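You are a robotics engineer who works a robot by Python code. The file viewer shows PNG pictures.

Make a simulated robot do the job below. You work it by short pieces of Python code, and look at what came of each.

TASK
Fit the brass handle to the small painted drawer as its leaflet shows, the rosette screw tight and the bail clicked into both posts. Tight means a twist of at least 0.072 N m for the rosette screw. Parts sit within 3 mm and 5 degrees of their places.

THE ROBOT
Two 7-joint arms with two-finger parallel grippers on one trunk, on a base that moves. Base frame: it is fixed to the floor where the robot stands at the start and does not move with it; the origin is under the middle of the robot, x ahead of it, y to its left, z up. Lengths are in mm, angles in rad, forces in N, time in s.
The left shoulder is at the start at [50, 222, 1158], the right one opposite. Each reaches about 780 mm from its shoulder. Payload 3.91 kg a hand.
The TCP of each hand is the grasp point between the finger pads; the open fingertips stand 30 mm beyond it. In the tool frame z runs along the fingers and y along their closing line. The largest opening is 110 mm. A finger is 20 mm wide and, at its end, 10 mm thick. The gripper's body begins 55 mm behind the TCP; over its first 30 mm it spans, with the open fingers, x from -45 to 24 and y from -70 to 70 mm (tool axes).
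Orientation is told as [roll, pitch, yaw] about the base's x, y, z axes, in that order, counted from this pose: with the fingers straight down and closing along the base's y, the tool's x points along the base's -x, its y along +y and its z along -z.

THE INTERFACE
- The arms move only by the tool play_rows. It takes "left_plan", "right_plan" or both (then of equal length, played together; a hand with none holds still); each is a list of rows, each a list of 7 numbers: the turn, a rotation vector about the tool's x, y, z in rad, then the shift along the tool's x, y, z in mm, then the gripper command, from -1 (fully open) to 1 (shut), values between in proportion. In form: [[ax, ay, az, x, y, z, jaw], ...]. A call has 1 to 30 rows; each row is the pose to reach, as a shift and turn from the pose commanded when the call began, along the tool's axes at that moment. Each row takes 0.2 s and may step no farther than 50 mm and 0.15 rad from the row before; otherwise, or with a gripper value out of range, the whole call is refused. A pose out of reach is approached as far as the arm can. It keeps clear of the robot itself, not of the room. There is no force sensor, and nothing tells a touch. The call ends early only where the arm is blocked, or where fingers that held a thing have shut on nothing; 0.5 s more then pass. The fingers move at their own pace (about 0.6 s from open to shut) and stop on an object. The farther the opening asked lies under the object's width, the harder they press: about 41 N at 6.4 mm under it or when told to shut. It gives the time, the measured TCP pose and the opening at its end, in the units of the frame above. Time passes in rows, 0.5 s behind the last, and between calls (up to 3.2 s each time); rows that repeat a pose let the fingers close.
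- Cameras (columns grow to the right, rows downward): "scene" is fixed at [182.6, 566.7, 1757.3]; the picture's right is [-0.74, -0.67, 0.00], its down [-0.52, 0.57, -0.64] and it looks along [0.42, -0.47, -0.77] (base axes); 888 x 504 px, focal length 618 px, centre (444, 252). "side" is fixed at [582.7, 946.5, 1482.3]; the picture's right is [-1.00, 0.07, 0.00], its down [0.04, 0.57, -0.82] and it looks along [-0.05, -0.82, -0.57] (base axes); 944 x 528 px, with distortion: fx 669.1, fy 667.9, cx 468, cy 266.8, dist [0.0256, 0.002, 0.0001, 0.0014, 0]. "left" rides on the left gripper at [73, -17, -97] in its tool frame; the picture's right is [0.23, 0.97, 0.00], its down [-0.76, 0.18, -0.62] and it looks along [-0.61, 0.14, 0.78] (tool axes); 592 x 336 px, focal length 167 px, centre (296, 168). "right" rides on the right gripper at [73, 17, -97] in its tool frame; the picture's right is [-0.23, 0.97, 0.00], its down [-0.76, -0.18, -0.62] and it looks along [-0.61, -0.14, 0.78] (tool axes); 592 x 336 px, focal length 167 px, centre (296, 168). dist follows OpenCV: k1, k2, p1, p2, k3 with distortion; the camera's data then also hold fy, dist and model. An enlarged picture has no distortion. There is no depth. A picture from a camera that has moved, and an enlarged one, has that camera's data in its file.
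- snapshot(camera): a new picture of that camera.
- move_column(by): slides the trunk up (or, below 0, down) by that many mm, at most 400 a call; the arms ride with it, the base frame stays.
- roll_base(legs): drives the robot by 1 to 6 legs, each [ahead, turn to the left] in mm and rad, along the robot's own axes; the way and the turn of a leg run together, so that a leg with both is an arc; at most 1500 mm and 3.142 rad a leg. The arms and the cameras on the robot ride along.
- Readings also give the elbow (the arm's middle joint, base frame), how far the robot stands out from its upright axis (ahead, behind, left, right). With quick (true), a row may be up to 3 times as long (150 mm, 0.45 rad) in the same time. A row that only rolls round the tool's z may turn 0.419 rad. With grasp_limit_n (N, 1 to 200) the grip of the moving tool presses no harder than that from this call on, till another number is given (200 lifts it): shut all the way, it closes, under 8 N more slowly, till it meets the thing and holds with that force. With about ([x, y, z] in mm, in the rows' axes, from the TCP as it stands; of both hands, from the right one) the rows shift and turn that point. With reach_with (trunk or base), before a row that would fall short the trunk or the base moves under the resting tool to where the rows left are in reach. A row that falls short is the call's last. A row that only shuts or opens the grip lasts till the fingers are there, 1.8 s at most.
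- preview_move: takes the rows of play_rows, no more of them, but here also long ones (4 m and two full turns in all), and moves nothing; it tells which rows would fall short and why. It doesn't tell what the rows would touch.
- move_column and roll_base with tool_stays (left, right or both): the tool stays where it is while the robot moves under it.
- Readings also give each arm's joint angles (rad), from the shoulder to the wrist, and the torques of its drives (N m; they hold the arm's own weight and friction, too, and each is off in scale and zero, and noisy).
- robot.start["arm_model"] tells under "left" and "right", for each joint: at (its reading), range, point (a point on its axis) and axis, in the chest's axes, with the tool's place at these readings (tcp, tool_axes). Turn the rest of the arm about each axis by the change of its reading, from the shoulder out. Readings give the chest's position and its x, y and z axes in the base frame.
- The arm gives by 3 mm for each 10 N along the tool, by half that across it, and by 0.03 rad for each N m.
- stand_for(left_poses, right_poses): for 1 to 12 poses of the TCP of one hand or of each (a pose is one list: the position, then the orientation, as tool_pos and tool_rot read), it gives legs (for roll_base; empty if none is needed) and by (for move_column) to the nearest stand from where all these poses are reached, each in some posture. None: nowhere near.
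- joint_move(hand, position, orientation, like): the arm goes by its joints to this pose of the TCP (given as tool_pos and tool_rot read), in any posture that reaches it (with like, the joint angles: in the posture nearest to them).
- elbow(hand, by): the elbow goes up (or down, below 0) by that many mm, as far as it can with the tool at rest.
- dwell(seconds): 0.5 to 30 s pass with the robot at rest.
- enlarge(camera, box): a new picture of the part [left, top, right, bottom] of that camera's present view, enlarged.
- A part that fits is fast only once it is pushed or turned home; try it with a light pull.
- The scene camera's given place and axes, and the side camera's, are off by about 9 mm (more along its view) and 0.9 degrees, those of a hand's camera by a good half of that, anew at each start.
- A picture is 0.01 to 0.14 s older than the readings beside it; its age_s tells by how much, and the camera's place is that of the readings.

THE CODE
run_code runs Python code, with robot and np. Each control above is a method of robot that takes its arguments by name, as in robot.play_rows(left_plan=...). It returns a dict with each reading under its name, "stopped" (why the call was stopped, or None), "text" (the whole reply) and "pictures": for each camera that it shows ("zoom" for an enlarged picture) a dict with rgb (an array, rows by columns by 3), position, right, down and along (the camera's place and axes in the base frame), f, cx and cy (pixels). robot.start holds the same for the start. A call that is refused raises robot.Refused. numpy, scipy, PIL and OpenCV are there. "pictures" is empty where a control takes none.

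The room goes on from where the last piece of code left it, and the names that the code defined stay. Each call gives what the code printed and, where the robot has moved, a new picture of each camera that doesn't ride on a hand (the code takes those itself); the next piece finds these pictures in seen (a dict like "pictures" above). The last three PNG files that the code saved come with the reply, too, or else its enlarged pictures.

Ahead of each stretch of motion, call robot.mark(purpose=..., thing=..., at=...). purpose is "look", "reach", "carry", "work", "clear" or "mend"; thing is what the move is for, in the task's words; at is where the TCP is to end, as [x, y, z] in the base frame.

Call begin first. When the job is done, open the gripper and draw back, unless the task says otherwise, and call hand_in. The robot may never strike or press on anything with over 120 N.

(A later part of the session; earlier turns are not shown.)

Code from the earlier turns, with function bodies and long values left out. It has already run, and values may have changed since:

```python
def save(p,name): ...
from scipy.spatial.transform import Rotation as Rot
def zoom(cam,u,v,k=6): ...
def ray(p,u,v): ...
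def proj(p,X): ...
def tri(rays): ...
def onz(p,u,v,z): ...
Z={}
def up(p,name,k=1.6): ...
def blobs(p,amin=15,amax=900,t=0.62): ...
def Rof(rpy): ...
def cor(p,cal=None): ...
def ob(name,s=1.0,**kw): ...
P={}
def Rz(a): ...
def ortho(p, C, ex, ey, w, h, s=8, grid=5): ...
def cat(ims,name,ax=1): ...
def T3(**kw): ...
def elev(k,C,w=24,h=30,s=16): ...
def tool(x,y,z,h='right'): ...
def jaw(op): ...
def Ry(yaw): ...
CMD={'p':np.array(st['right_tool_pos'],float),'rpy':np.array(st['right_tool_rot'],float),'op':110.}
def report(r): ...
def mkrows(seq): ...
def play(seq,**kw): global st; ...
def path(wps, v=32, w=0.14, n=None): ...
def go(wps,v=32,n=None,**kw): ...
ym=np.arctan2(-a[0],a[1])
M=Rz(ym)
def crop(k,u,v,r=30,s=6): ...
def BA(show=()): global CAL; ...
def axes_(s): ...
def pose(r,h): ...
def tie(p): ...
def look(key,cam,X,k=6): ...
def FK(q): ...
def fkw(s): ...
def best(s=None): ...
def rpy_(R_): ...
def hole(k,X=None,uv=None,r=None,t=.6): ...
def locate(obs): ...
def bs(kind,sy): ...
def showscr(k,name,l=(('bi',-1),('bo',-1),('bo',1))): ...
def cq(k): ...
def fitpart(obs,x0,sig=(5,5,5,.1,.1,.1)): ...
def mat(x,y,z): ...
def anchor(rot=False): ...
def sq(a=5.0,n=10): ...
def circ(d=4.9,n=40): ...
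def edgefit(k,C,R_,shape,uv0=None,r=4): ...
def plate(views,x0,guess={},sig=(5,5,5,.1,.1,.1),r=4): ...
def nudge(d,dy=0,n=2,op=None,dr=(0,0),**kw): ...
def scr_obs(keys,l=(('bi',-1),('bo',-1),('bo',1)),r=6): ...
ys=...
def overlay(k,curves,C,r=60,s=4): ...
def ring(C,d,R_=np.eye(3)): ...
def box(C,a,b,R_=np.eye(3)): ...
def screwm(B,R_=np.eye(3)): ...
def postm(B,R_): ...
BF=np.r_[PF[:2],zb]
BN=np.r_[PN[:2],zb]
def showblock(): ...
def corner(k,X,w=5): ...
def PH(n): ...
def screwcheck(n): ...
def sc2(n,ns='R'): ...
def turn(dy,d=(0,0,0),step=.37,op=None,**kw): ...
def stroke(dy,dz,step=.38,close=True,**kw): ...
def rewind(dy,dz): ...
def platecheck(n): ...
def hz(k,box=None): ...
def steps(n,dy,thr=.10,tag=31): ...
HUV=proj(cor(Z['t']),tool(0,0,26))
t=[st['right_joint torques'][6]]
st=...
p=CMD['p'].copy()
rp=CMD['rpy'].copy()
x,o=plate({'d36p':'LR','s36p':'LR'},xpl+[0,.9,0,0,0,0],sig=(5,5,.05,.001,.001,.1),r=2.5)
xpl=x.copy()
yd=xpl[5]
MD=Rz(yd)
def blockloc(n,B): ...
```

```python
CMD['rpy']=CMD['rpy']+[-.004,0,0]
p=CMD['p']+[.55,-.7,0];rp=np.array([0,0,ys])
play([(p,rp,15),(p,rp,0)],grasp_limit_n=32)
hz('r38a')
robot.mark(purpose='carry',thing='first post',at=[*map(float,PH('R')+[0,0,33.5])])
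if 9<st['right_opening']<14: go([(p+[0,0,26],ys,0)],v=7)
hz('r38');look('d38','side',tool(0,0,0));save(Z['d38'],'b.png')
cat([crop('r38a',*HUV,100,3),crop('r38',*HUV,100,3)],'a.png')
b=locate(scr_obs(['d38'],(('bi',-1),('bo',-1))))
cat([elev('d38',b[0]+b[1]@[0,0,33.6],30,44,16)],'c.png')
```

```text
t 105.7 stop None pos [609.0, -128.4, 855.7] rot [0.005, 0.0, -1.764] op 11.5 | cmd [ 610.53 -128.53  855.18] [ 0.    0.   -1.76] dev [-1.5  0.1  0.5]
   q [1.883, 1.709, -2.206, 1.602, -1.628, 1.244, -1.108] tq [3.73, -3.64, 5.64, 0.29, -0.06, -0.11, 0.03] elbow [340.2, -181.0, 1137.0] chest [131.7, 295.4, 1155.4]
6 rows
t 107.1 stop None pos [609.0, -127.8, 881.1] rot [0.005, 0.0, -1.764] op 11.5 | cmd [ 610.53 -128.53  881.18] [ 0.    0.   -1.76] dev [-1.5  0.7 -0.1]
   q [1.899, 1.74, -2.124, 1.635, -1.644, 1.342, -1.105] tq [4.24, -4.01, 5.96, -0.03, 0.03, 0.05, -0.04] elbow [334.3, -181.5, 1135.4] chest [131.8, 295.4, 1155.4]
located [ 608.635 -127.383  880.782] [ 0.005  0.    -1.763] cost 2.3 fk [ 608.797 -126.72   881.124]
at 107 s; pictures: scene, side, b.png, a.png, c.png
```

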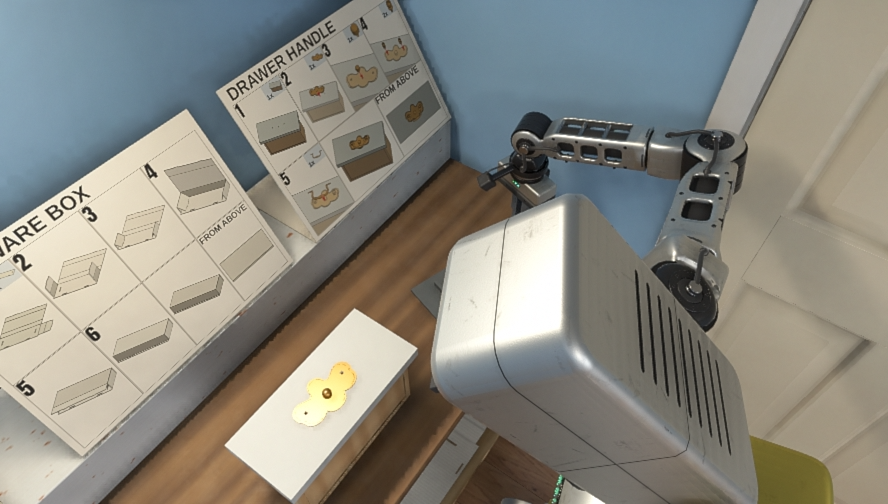

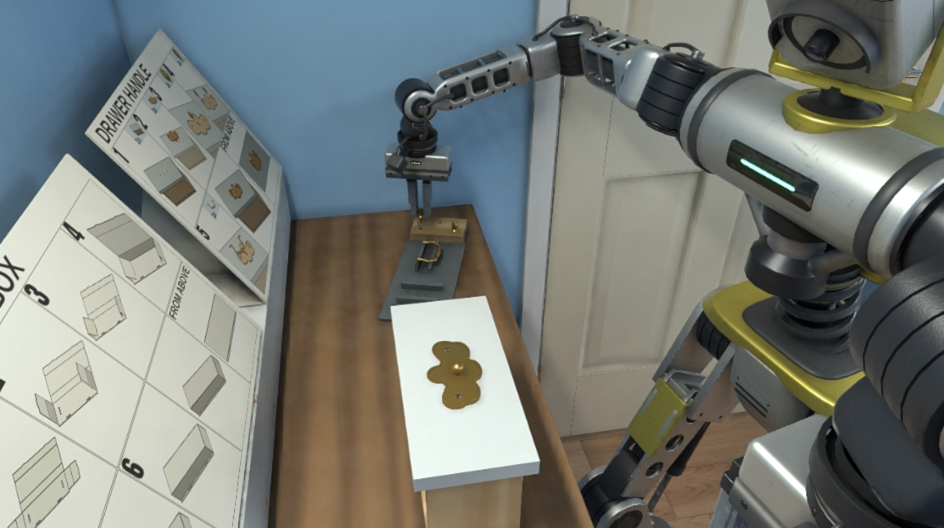

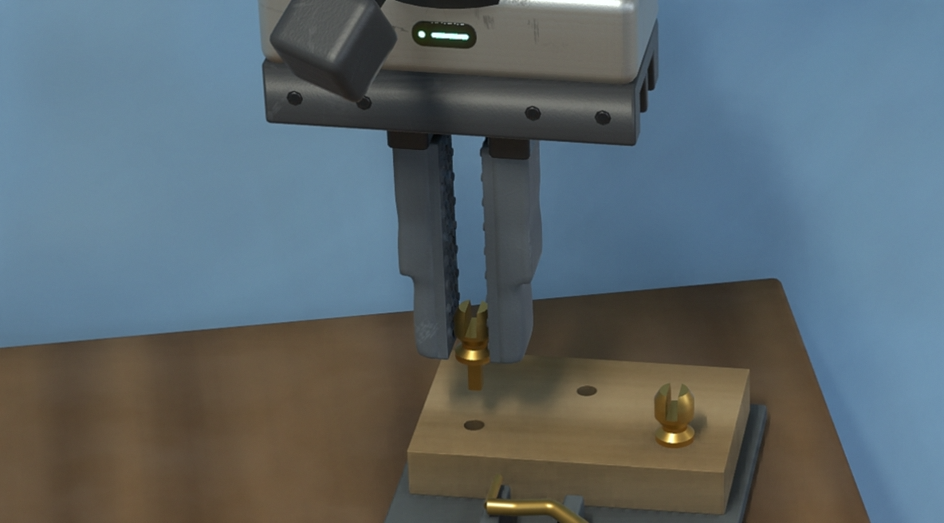

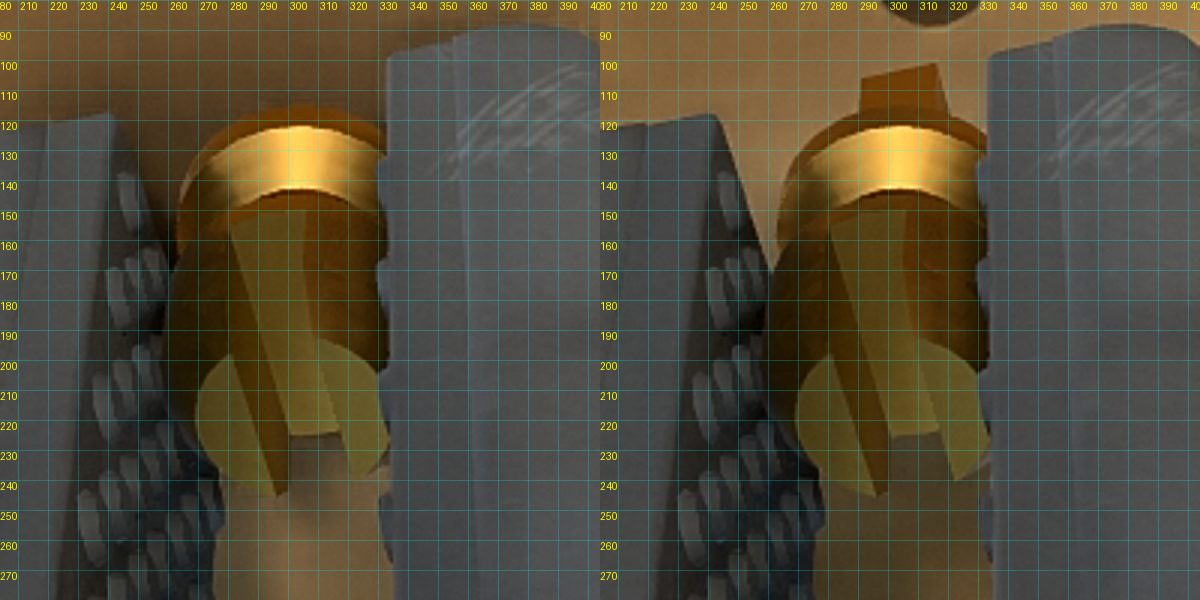

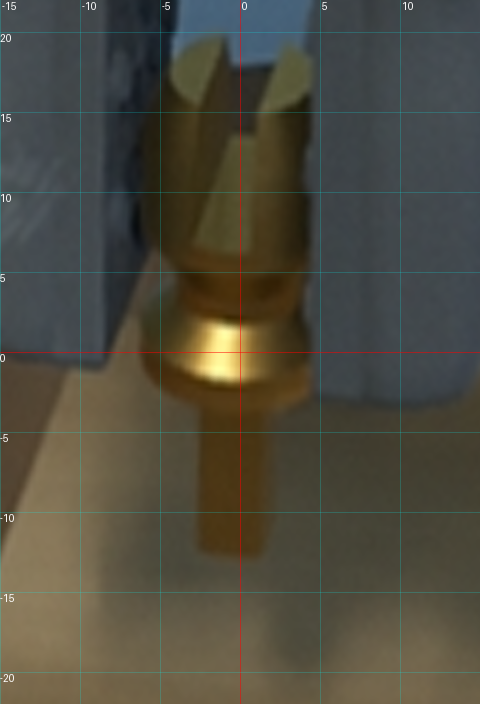

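```python
PM=[np.array(v,float) for v in[(-2,2,-12),(2,2,-12),(-1.8,4.05,17.7),(1.8,4.05,17.7),(-1.8,-4.05,17.7),(1.8,-4.05,17.7)]]
huv=[(291,106.3),(316,101),(281.3,198.3),(308.5,192.3),(296,245.3),(322,240.3)]
x=fitpart([('r38',a,u) for a,u in zip(PM,huv)],[*(b[0]+b[1]@[0,0,33.4]),0,0,ym],sig=(2,2,.2,.05,.05,.1))
Rp=Rot.from_euler('xyz',x[3:]).as_matrix();tipt=b[1].T@(x[:3]+Rp@[0,0,-12]-b[0]);print('tip',tipt,'base',b[1].T@(x[:3]-b[0]))
yq=yd-np.pi/2;CMD['p']=CMD['p']+[-.9,.5,0];CMD['rpy']=CMD['rpy']+[.003,0,-.002]
tg=PH('R')+[0,0,4]-Ry(yq)@tipt
go([([605,-70,950],ys+.03,0),([590,150,1020],ys+.17,0),(tg+[0,-35,22],yq,0),(tg,yq,0)],v=30)
def postlook(n):
    hz('r%d'%n);look('d%d'%n,'side',tool(0,0,30));look('d%db'%n,'side',tool(24,0,-64));look('s%d'%n,'scene',tool(0,0,-20))
    return scr_obs(['d%db'%n])
o=postlook(39);look('r39L','right',PH('L'));locate(o);o.append(('r39L',PH('L'),edgefit('r39L',PH('L'),MD,sq(),None,8)));b=locate(o)
print('tip off',b[0]+b[1]@tipt-PH('R'))
up(Z['r39'],'a.png',2);save(Z['d39'],'b.png');save(Z['s39'],'c.png')
```

```text
part [ 608.852 -127.309  847.344   -0.014   -0.007   -0.191] cost 6.0
tip [-0.071  0.052 45.438] base [ 0.101  0.028 33.439]
18 rows
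t 111.1 stop None pos [576.4, 356.4, 1000.8] rot [-0.006, -0.001, -1.459] op 11.5 | cmd [ 575.87  356.37 1000.07] [ 0.     0.    -1.456] dev [0.5 0.  0.7]
   q [1.843, 0.518, -1.81, 1.733, -1.347, 1.438, -0.155] tq [11.96, -0.06, 5.91, -1.31, -0.04, -0.08, -0.07] elbow [543.8, 72.1, 1223.4] chest [131.8, 295.4, 1155.7]
located [ 575.691  356.506 1000.927] [-0.005 -0.001 -1.46 ] cost 1.1 fk [ 575.316  356.711 1000.356]
located [ 575.789  355.793 1000.496] [-0.003 -0.002 -1.461] cost 6.6 fk [ 575.316  356.711 1000.356]
tip off [-0.227 -0.708  4.422]
at 111 s; pictures: scene, side, a.png, b.png, c.png
```

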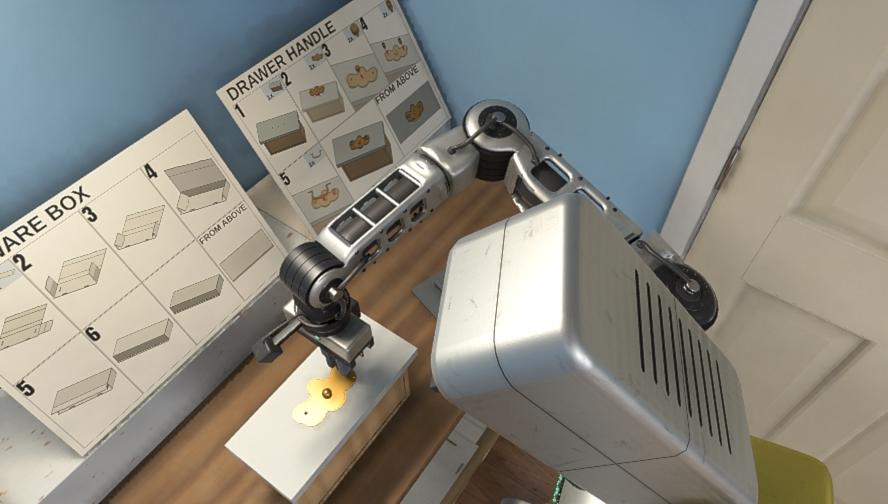

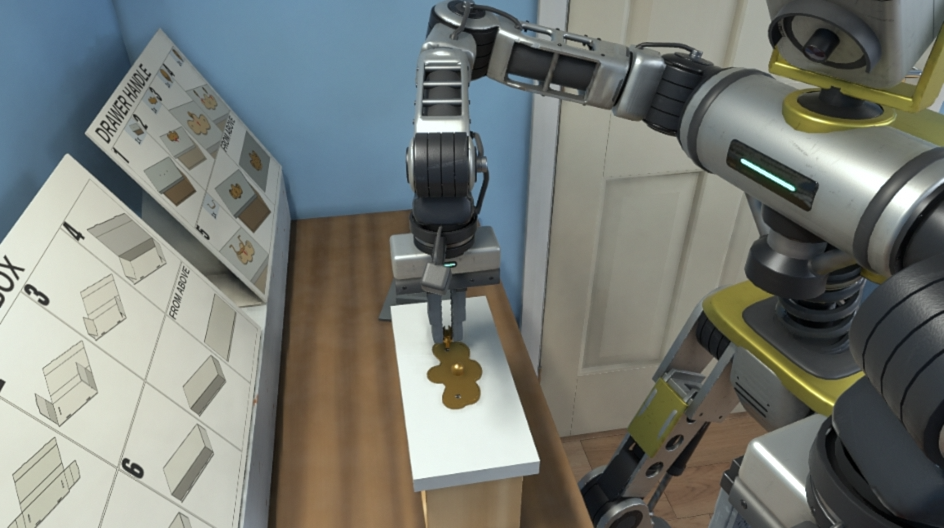

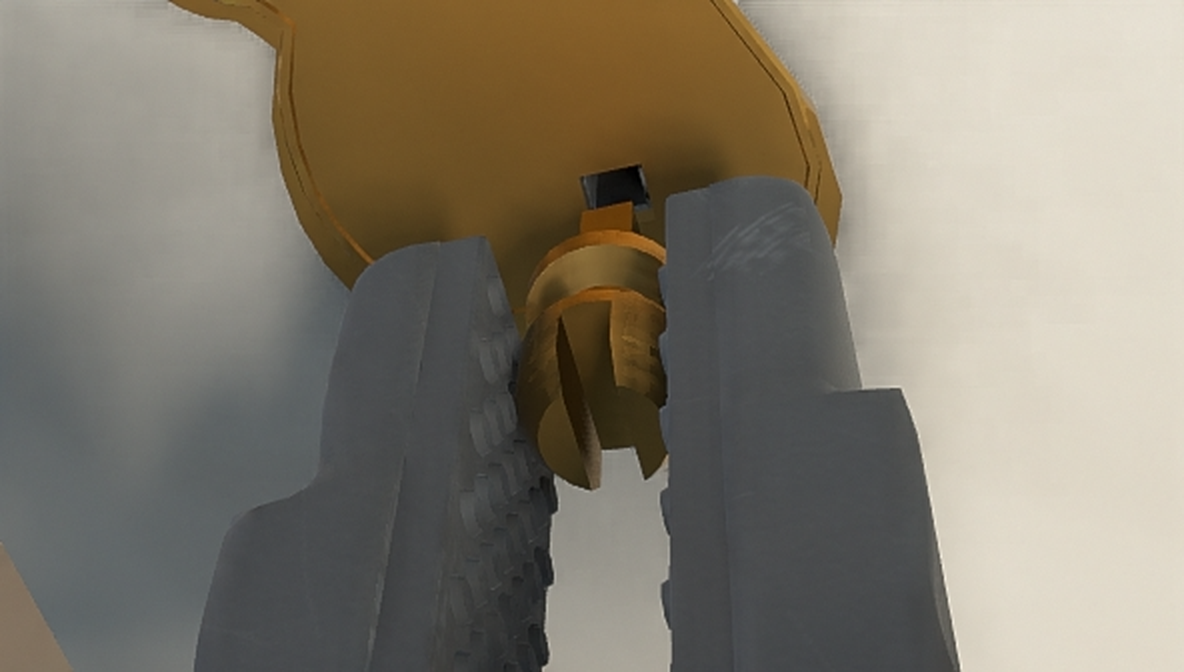

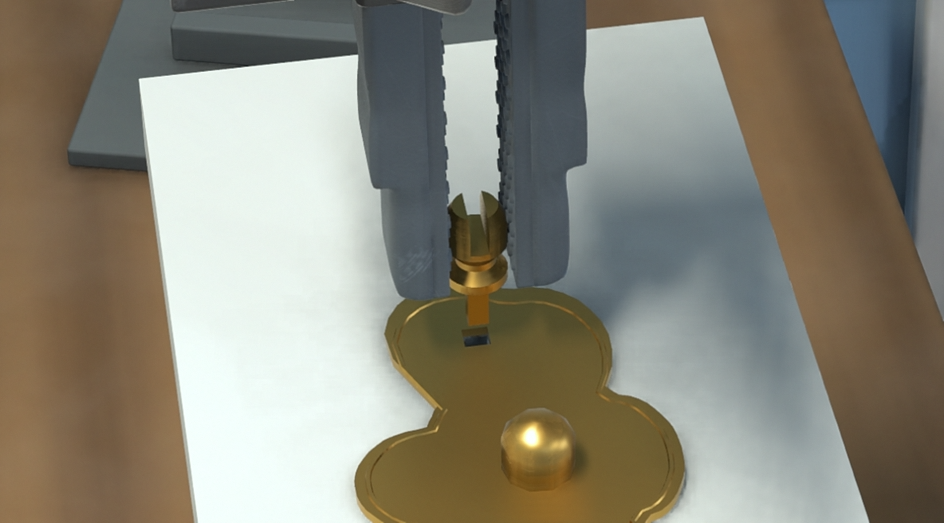

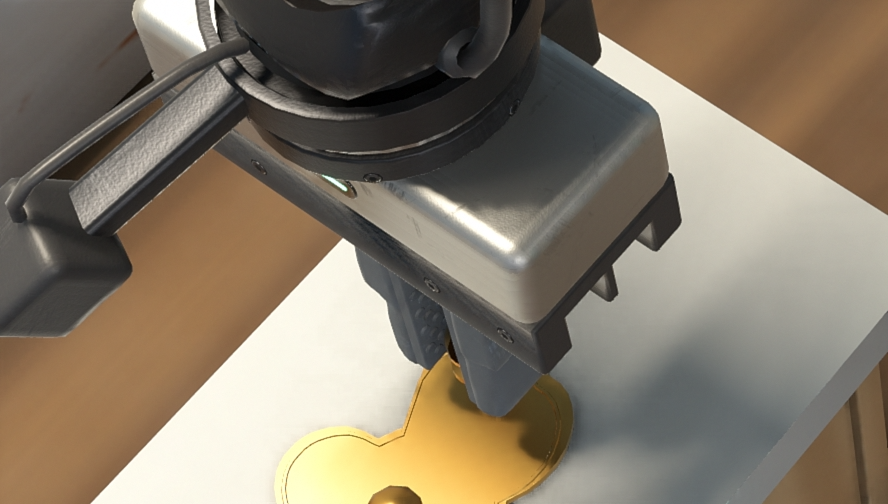

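```python
def topedge():
    p_,d_=sq(5,12);m=p_[:,1]>.5;return p_[m],d_[m]
o.append(('r39',PH('R'),edgefit('r39',PH('R'),MD,topedge(),None,4)));b=locate(o);off=b[0]+b[1]@tipt-PH('R');print('tip off',off)
def pegshow(n,H):
    b=best();X=b[0]+b[1]@tipt
    return np.concatenate([overlay(k+str(n),[box(X,4,4,MD),box(PH(H),5,5,MD)],X,32,7) for k in'rd'],1)
i1=pegshow(39,'R')
nudge([-off[0]*.7,-off[1]*.7,-(off[2]-.8)],0.002,2)
def pegloc(n,H,ref):
    o=postlook(n);locate(o)
    if ref:look('r%dL'%n,'right',PH(ref));o.append(('r%dL'%n,PH(ref),edgefit('r%dL'%n,PH(ref),MD,sq(),None,8)))
    b=locate(o);off=b[0]+b[1]@tipt-PH(H);print('tip off',off);return off
off=pegloc(40,'R','L');cat([i1,pegshow(40,'R')],'a.png',0)
```

```text
located [ 575.815  355.736 1000.228] [-0.003 -0.001 -1.46 ] cost 14.1 fk [ 575.316  356.711 1000.356]
tip off [-0.192 -0.675  4.153]
t 111.9 stop None pos [576.1, 356.5, 998.1] rot [-0.005, -0.002, -1.452] op 11.5 | cmd [576.01 356.84 996.72] [ 0.     0.    -1.454] dev [ 0.1 -0.3  1.4]
   q [1.84, 0.518, -1.812, 1.738, -1.354, 1.433, -0.159] tq [11.66, -0.89, 6.07, -1.47, 0.0, -0.02, 0.05] elbow [542.8, 72.1, 1223.9] chest [131.8, 295.3, 1155.7]
located [574.781 356.28  998.224] [-0.004 -0.002 -1.451] cost 2.7 fk [574.754 356.901 998.274]
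located [574.853 356.137 998.142] [-0.003 -0.002 -1.451] cost 3.7 fk [574.754 356.901 998.274]
tip off [-1.161 -0.349  2.068]
at 112 s; pictures: scene, side, a.png
```

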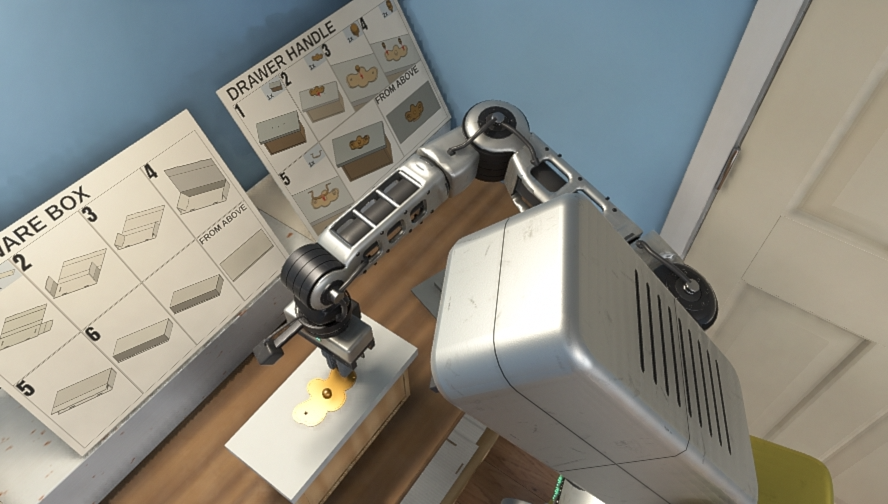

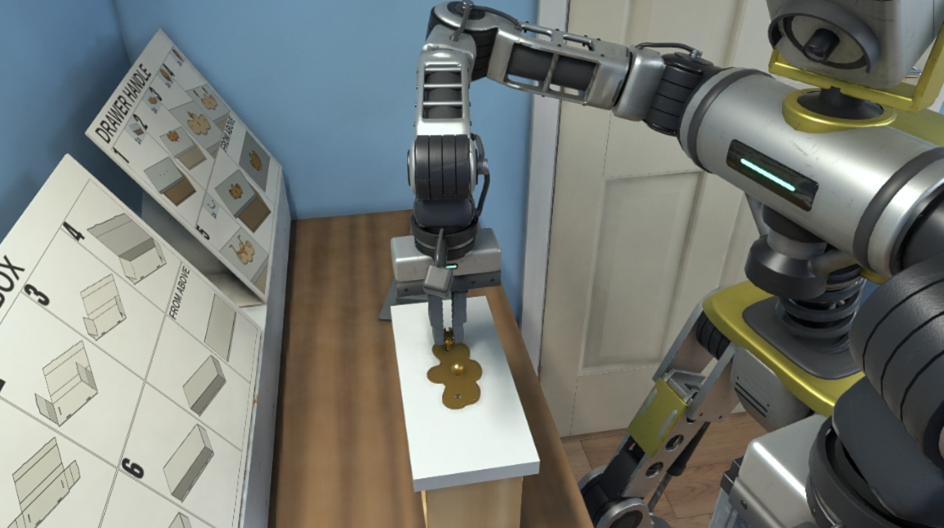

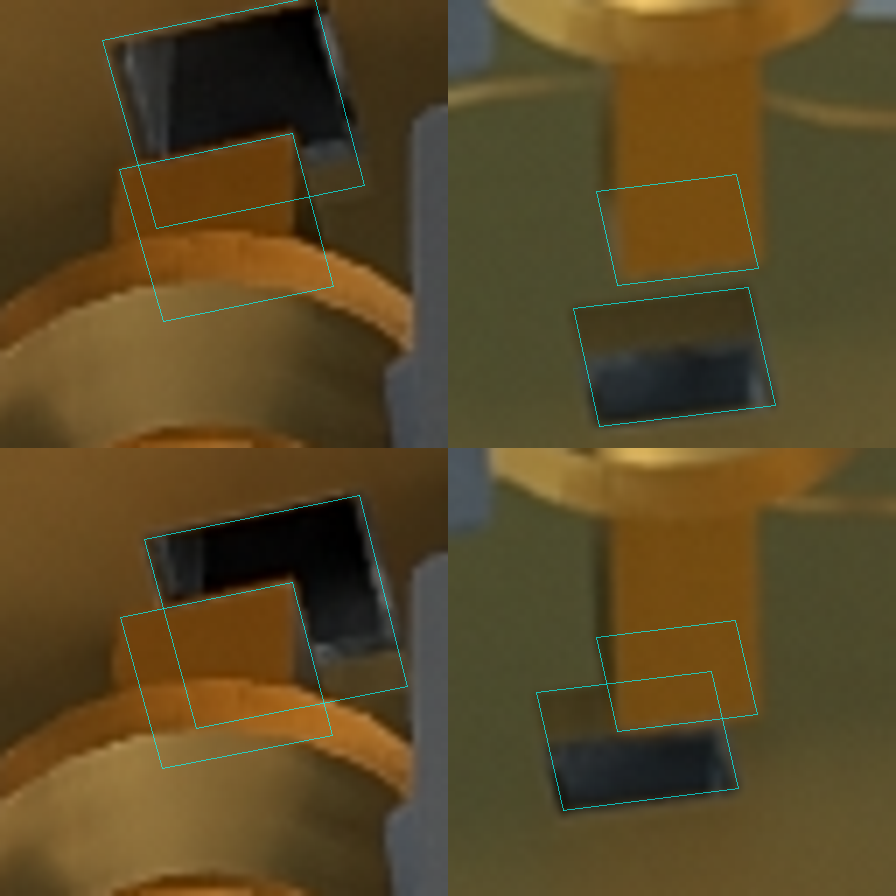

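```python
nudge([.85,.3,-1.2],0,2);off=pegloc(41,'R','L');cat([pegshow(41,'R')],'a.png',0)
```

```text
t 112.7 stop None pos [576.6, 357.2, 996.4] rot [-0.007, -0.002, -1.452] op 11.5 | cmd [576.86 357.14 995.52] [ 0.     0.    -1.454] dev [-0.3  0.1  0.9]
   q [1.834, 0.513, -1.812, 1.728, -1.356, 1.433, -0.164] tq [11.5, -0.49, 5.64, -1.25, -0.17, -0.18, 0.02] elbow [546.9, 75.0, 1222.3] chest [131.6, 295.3, 1155.8]
located [575.931 357.398 996.174] [-0.005 -0.003 -1.451] cost 1.3 fk [576.161 358.065 996.407]
located [576.014 357.564 996.285] [-0.004 -0.003 -1.452] cost 2.3 fk [576.161 358.065 996.407]
tip off [-0.034  1.056  0.211]
at 113 s; pictures: scene, side, a.png
```

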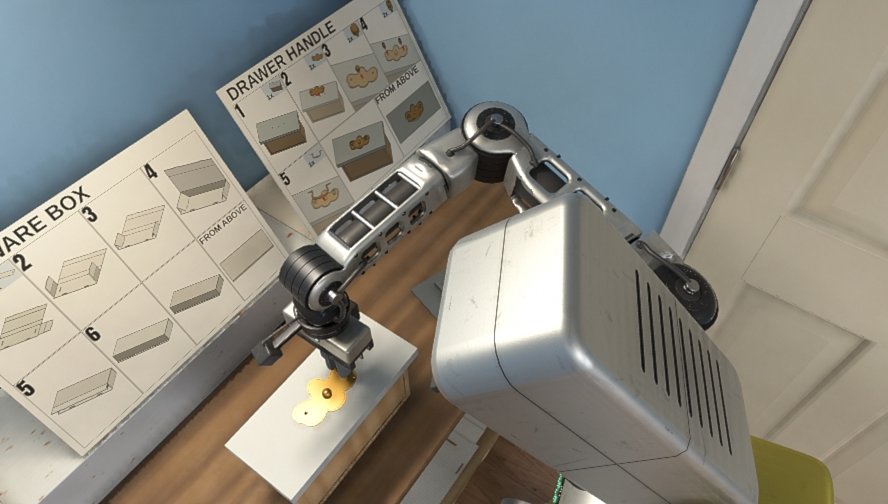

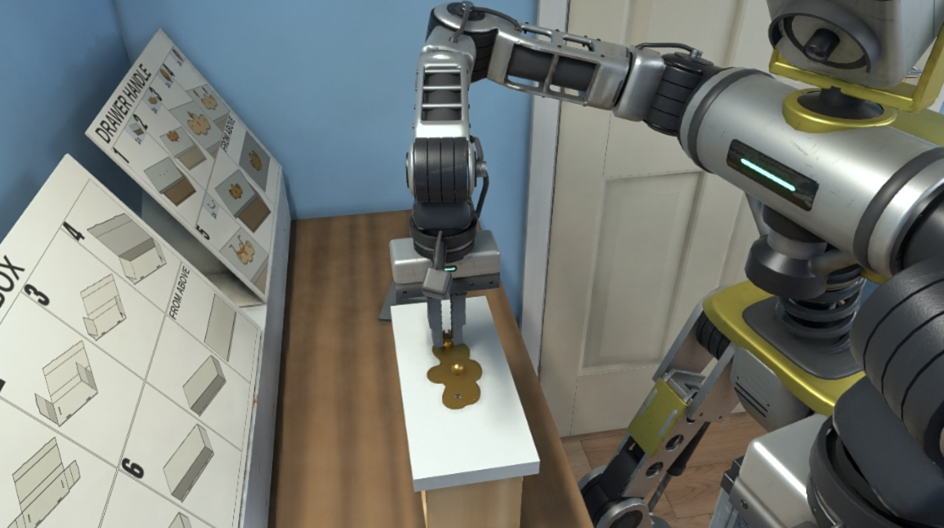

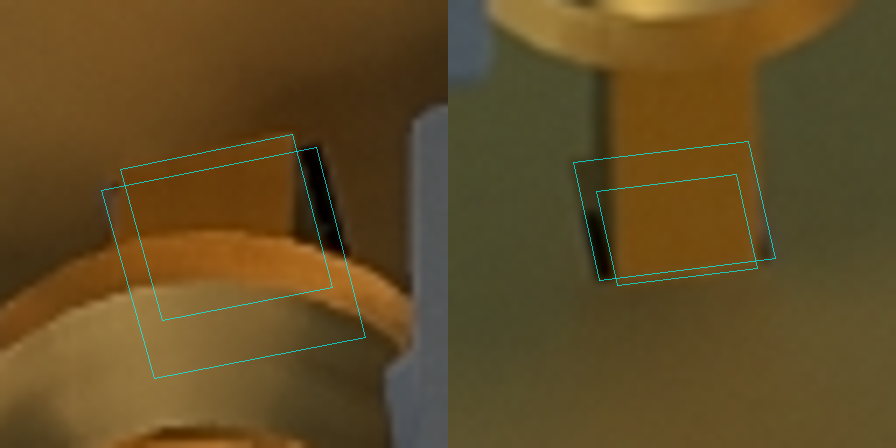

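```python
p=CMD['p']+[-.05,-.7,0];rp=CMD['rpy'].copy()
play([(p,rp,0),(p+[0,0,-1.2],rp,0),(p+[0,.1,-2.6],rp,0),(p+[0,.15,-4],rp,0)])
off=pegloc(42,'R','L');cat([pegshow(42,'R')],'a.png',0);cat([crop('r42',*HUV,100,3)],'b.png')
```

```text
t 113.9 stop None pos [575.9, 356.5, 991.8] rot [-0.007, -0.002, -1.452] op 11.5 | cmd [576.81 356.59 991.52] [ 0.     0.    -1.454] dev [-0.9 -0.1  0.3]
   q [1.827, 0.518, -1.817, 1.737, -1.365, 1.424, -0.161] tq [11.93, 0.49, 5.69, -1.04, -0.04, -0.04, -0.03] elbow [546.1, 70.7, 1219.2] chest [131.9, 295.4, 1155.7]
located [575.876 356.586 992.027] [-0.005 -0.002 -1.452] cost 0.2 fk [575.363 356.67  991.805]
located [576.012 356.413 991.928] [-0.004 -0.002 -1.453] cost 3.3 fk [575.363 356.67  991.805]
tip off [-0.02  -0.083 -4.147]
at 114 s; pictures: scene, side, a.png, b.png
```

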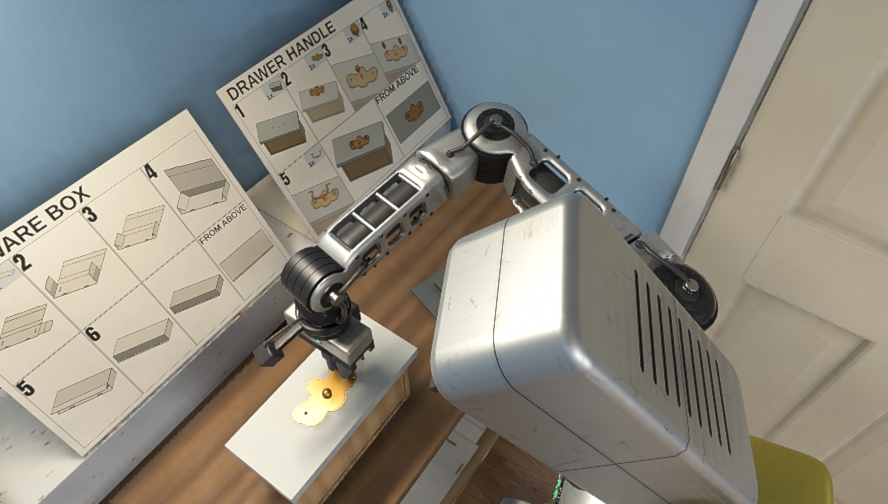

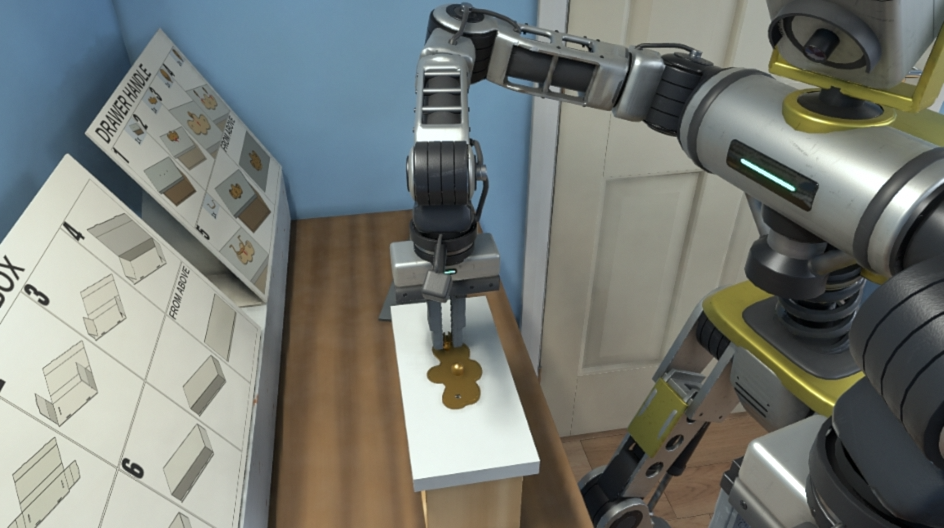

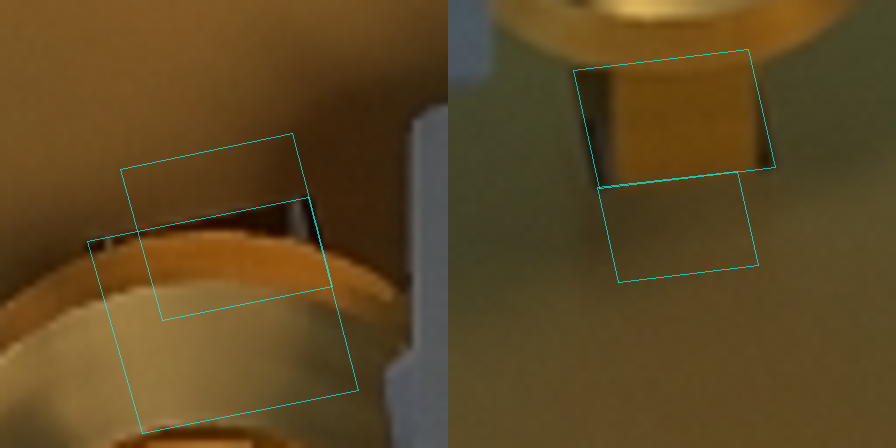

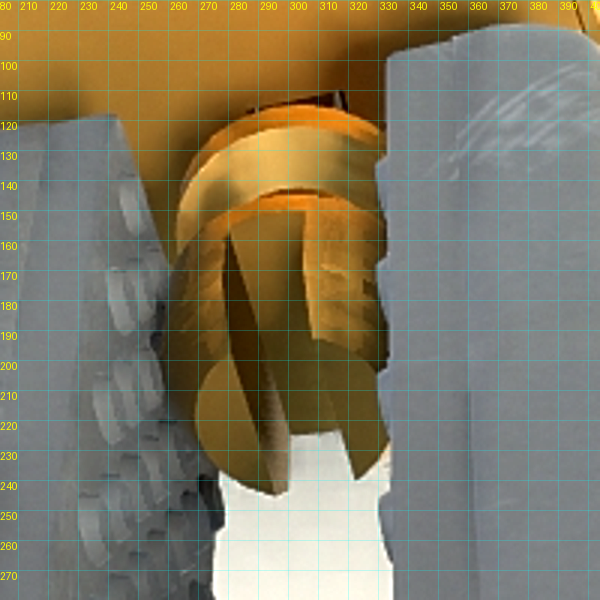

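```python
robot.mark(purpose='work',thing='first post',at=[*map(float,PH('R')+[0,0,33.4])])
nudge([-.1,0,-12.5],0,6,grasp_limit_n=200)
def seatshow(n,H):
    B=PH(H);cat([overlay('d%d'%n,postm(B,MD),B+[0,0,8],60,5),crop('d%d'%n,*proj(cq('d%d'%n),B+[0,0,8]),60,5),crop('r%d'%n,*HUV,100,3)],'a.png')
off=pegloc(43,'R','L');seatshow(43,'R')
```

```text
t 115.2 stop None pos [577.3, 355.1, 983.6] rot [-0.004, -0.001, -1.453] op 11.5 | cmd [576.71 356.59 979.02] [ 0.     0.    -1.454] dev [ 0.6 -1.5  4.6]
   q [1.812, 0.515, -1.822, 1.735, -1.381, 1.412, -0.157] tq [8.42, -1.7, 3.49, -1.48, -0.43, -0.83, -0.06] elbow [546.5, 73.2, 1218.3] chest [131.2, 294.0, 1157.5]
located [575.655 356.07  984.193] [-0.003 -0.    -1.452] cost 2.6 fk [576.13  357.634 984.505]
located [575.81  356.547 984.516] [-0.002  0.    -1.453] cost 7.2 fk [576.13  357.634 984.505]
tip off [ -0.14    0.17  -11.558]
at 115 s; pictures: scene, side, a.png
```

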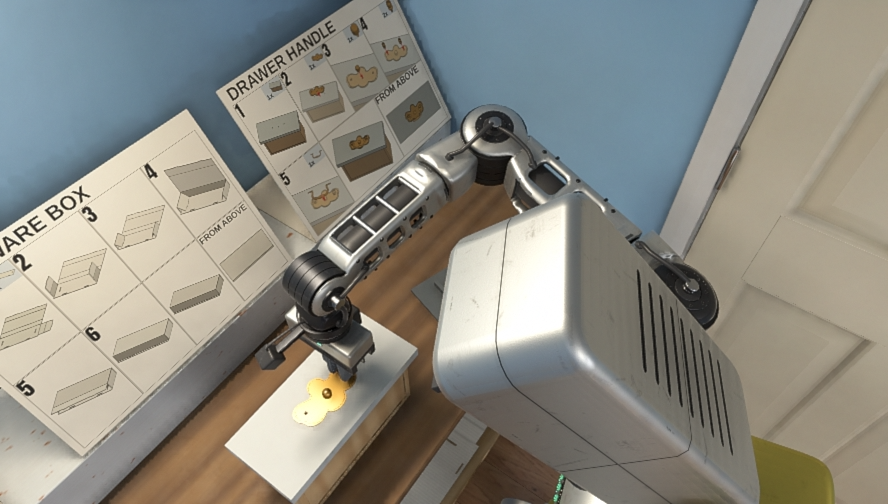

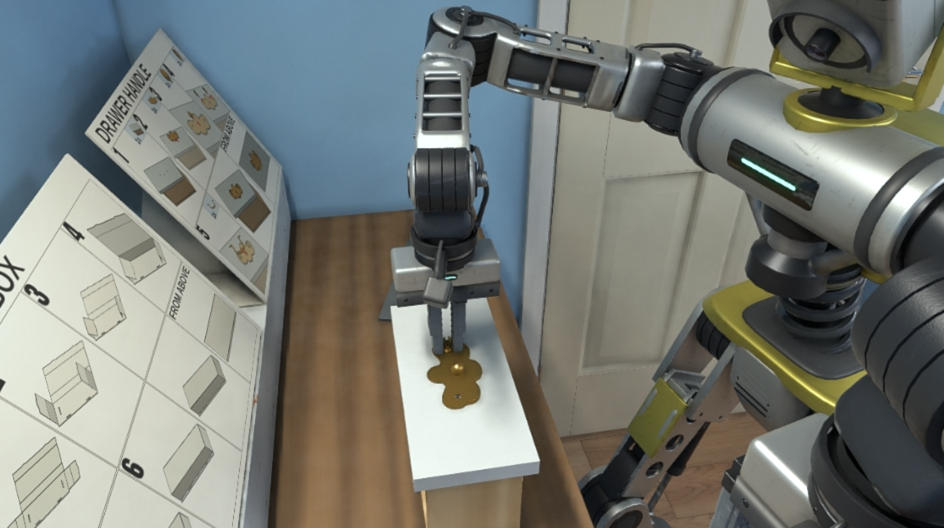

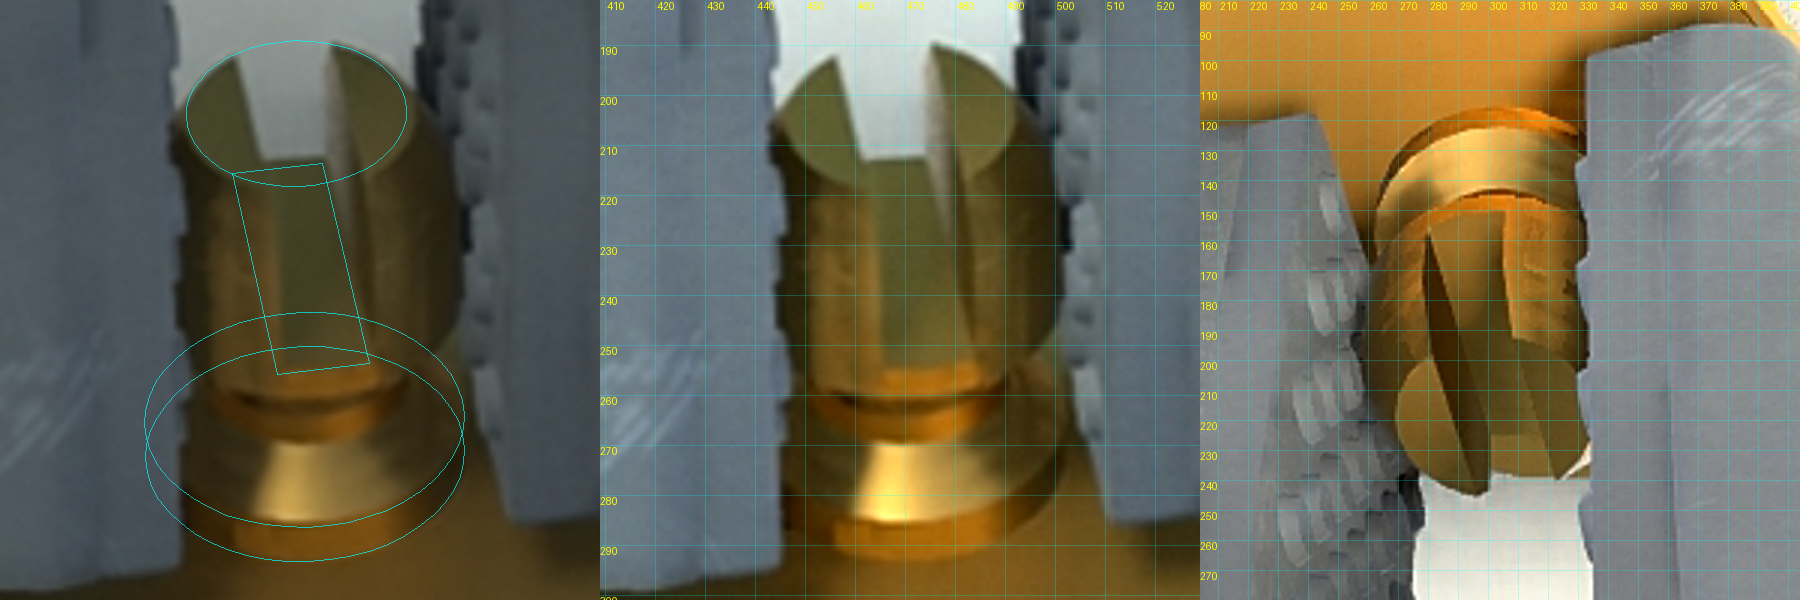

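```python
def zs(zl,op=0,**kw):
    p=CMD['p'].copy();rp=CMD['rpy'].copy();return play([(np.r_[p[:2],z],rp,op) for z in zl],**kw)
zs([977.3,975.8,979,982.5,985.3])
off=pegloc(44,'R','L');seatshow(44,'R')
```

```text
t 116.6 stop None pos [576.9, 357.3, 983.0] rot [-0.004, -0.002, -1.45] op 11.5 | cmd [576.71 356.59 985.3 ] [ 0.     0.    -1.454] dev [ 0.2  0.7 -2.3]
   q [1.824, 0.513, -1.841, 1.738, -1.372, 1.396, -0.157] tq [13.45, 0.85, 7.48, -1.55, 0.14, 0.17, -0.08] elbow [546.2, 73.1, 1220.3] chest [132.2, 293.1, 1158.3]
located [575.864 356.745 983.633] [-0.003 -0.002 -1.45 ] cost 5.2 fk [575.582 357.487 983.284]
located [575.952 356.882 983.73 ] [-0.002 -0.002 -1.451] cost 6.4 fk [575.582 357.487 983.284]
tip off [  0.001   0.43  -12.345]
at 117 s; pictures: scene, side, a.png
```

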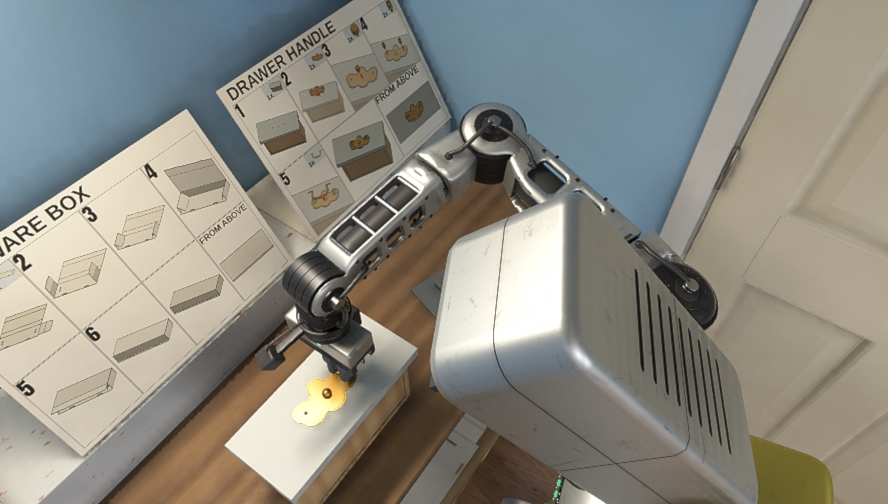

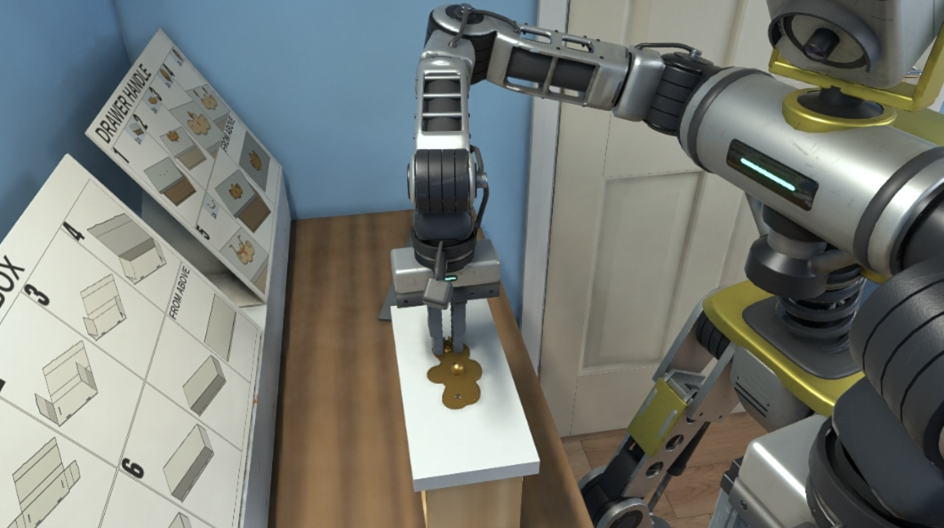

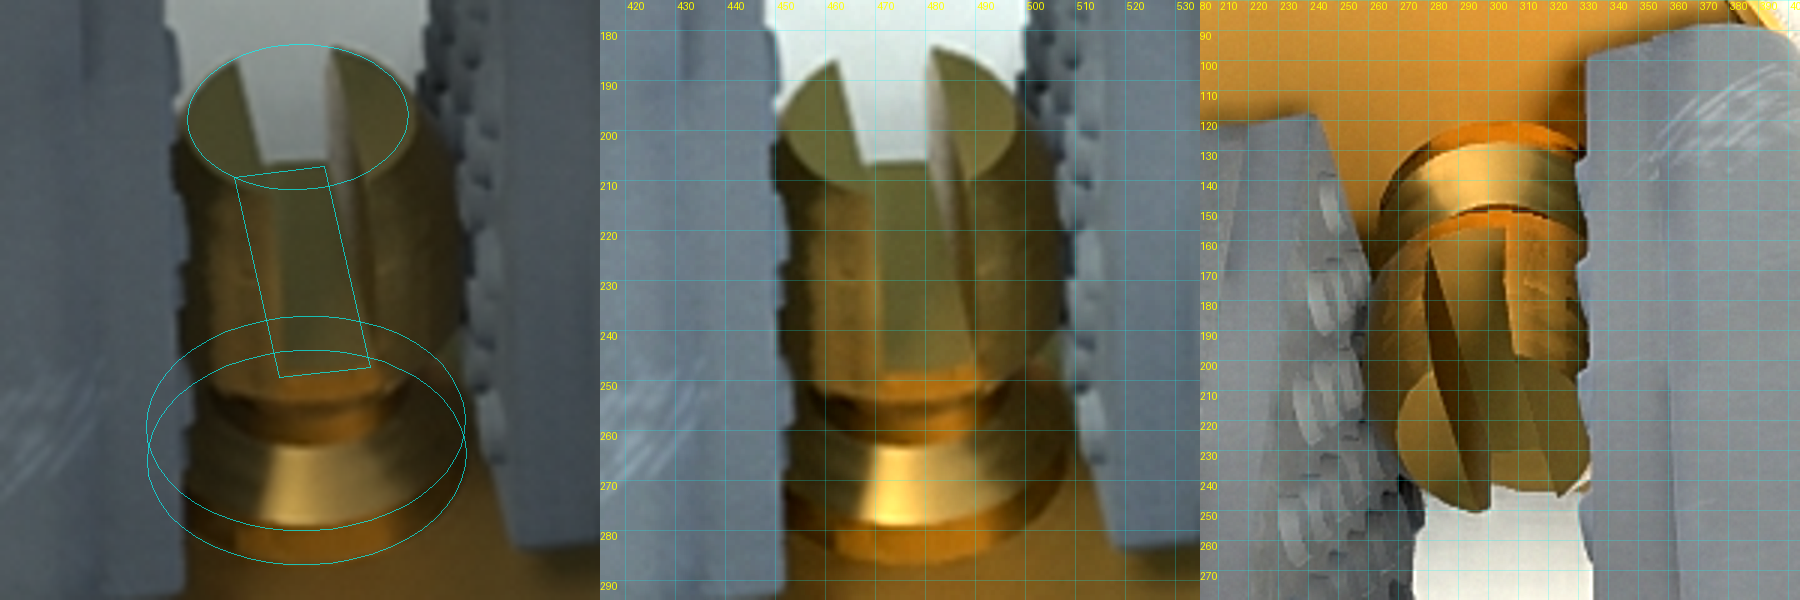

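```python
robot.mark(purpose='clear',thing='first post',at=[576,356,1010])
p=CMD['p'].copy();rp=CMD['rpy'].copy();nudge([0,0,0],0,1,op=24)
CMD['p']=CMD['p']+[-.3,0,0];CMD['rpy']=CMD['rpy']+[-.003,0,0]
robot.mark(purpose='reach',thing='second post',at=[*map(float,BN+[0,0,33.5])])
go([(p+[0,0,23],rp[2],24),(p+[-2,-50,38],-1.5,24),([560,140,1000],-1.63,24),(BN+[0,22,95],ys,24),(BN+[0,0,55],ys,24)],v=34)
blockloc(45,BN)
```

```text
t 117.2 stop None pos [576.9, 357.4, 985.7] rot [-0.004, 0.0, -1.45] op 23.5 | cmd [576.71 356.59 985.3 ] [ 0.     0.    -1.454] dev [0.2 0.8 0.4]
   q [1.827, 0.513, -1.838, 1.737, -1.368, 1.4, -0.159] tq [12.04, -0.07, 5.68, -1.6, 0.02, 0.06, -0.03] elbow [544.7, 72.1, 1220.6] chest [132.1, 293.0, 1158.5]
17 rows
t 121.1 stop None pos [550.0, -114.6, 876.8] rot [0.003, -0.001, -1.756] op 23.5 | cmd [ 547.18 -115.99  876.68] [ 0.    0.   -1.76] dev [2.8 1.4 0.1]
   q [1.887, 1.943, -2.087, 1.887, -1.752, 1.396, -1.042] tq [1.41, -3.04, 5.78, 0.84, -0.13, -0.11, -0.03] elbow [275.0, -191.0, 1120.3] chest [132.0, 293.0, 1158.2]
located [ 549.309 -114.044  877.389] [ 0.004 -0.001 -1.756] cost 0.8 fk [ 549.265 -113.947  876.619]
located [ 549.232 -114.79   877.18 ] [ 0.004 -0.002 -1.756] cost 4.4 fk [ 549.265 -113.947  876.619]
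post in tool [-1.418 -2.005 55.492]
at 121 s; pictures: scene, side, a.png
```

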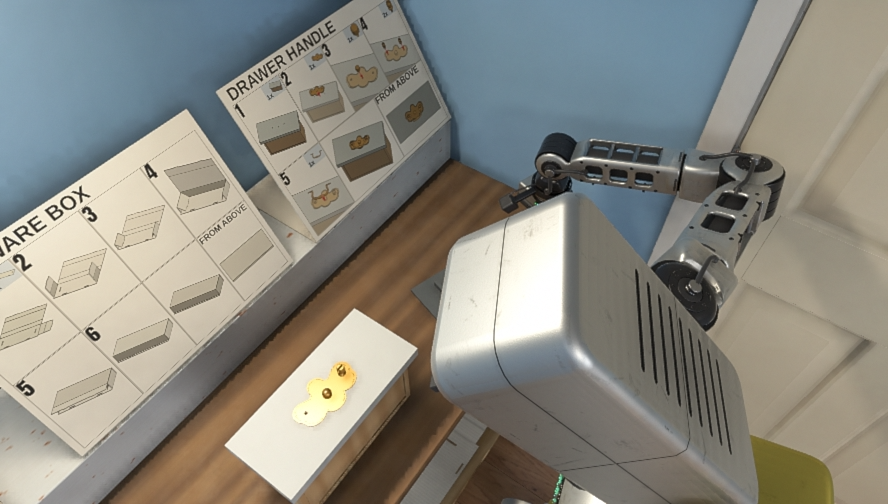

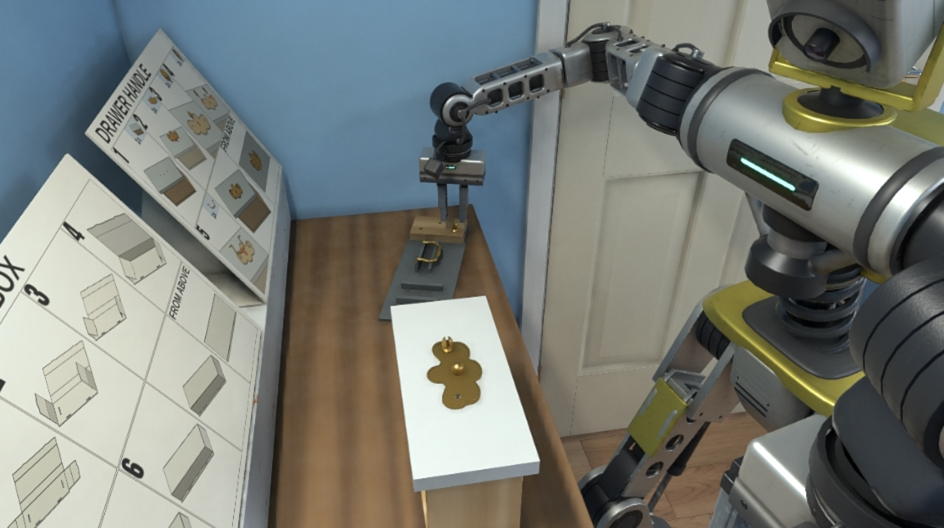

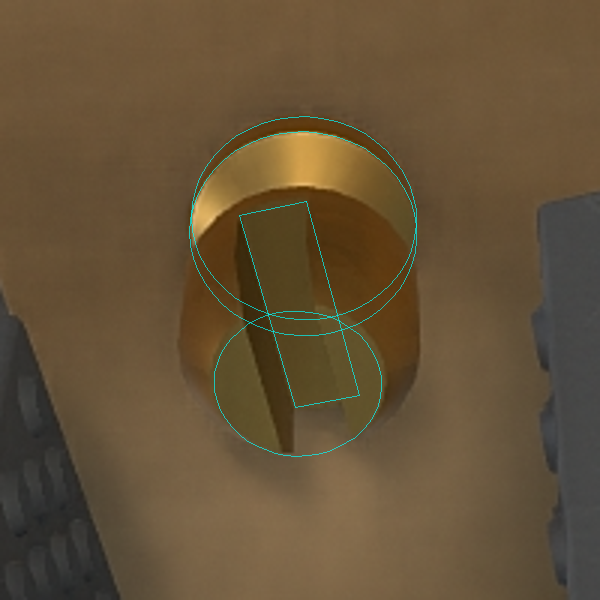

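```python
CMD['p']=CMD['p']+[1.6,1.2,.4];CMD['rpy']=CMD['rpy']+[.002,0,.002]
p=BN+[0,0,33.6];seq=path([(p,ys,17)],v=8)
play(seq+[(p,seq[-1][1],0)],grasp_limit_n=32);hz('r46a');look('d46a','side',tool(0,0,0));bg=locate(scr_obs(['d46a'],(('bi',-1),('bo',-1))))
robot.mark(purpose='carry',thing='second post',at=[*map(float,PH('L')+[0,0,33.5])])
if 9<st['right_opening']<14: go([(p+[0,0,26],ys,0)],v=7)
hz('r46');look('d46','side',tool(0,0,0));save(Z['d46'],'b.png')
cat([crop('r38',*HUV,100,4),crop('r46',*HUV,100,4)],'a.png')
b=locate(scr_obs(['d46'],(('bi',-1),('bo',-1))))
```

```text
t 122.7 stop None pos [546.2, -117.1, 853.7] rot [-0.001, 0.005, -1.758] op 11.4 | cmd [ 547.18 -115.99  855.28] [ 0.    0.   -1.76] dev [-1.  -1.1 -1.6]
   q [1.861, 1.93, -2.147, 1.859, -1.754, 1.311, -1.049] tq [2.02, -3.68, 5.77, 0.58, 0.12, 0.12, -0.05] elbow [277.7, -192.3, 1120.8] chest [132.1, 293.0, 1158.2]
located [ 545.932 -117.215  854.352] [-0.002  0.004 -1.758] cost 2.5 fk [ 545.893 -116.35   854.044]
6 rows
t 124.3 stop None pos [545.7, -116.2, 880.2] rot [-0.003, 0.002, -1.758] op 11.4 | cmd [ 547.18 -115.99  881.28] [ 0.    0.   -1.76] dev [-1.5 -0.2 -1.1]
   q [1.883, 1.957, -2.063, 1.89, -1.74, 1.419, -1.054] tq [1.25, -4.15, 5.82, 0.34, 0.08, 0.03, -0.05] elbow [273.5, -191.1, 1120.9] chest [131.9, 294.4, 1157.3]
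located [ 546.018 -116.53   881.522] [-0.004  0.003 -1.757] cost 2.4 fk [ 545.907 -116.31   881.634]
at 124 s; pictures: scene, side, b.png, a.png
```

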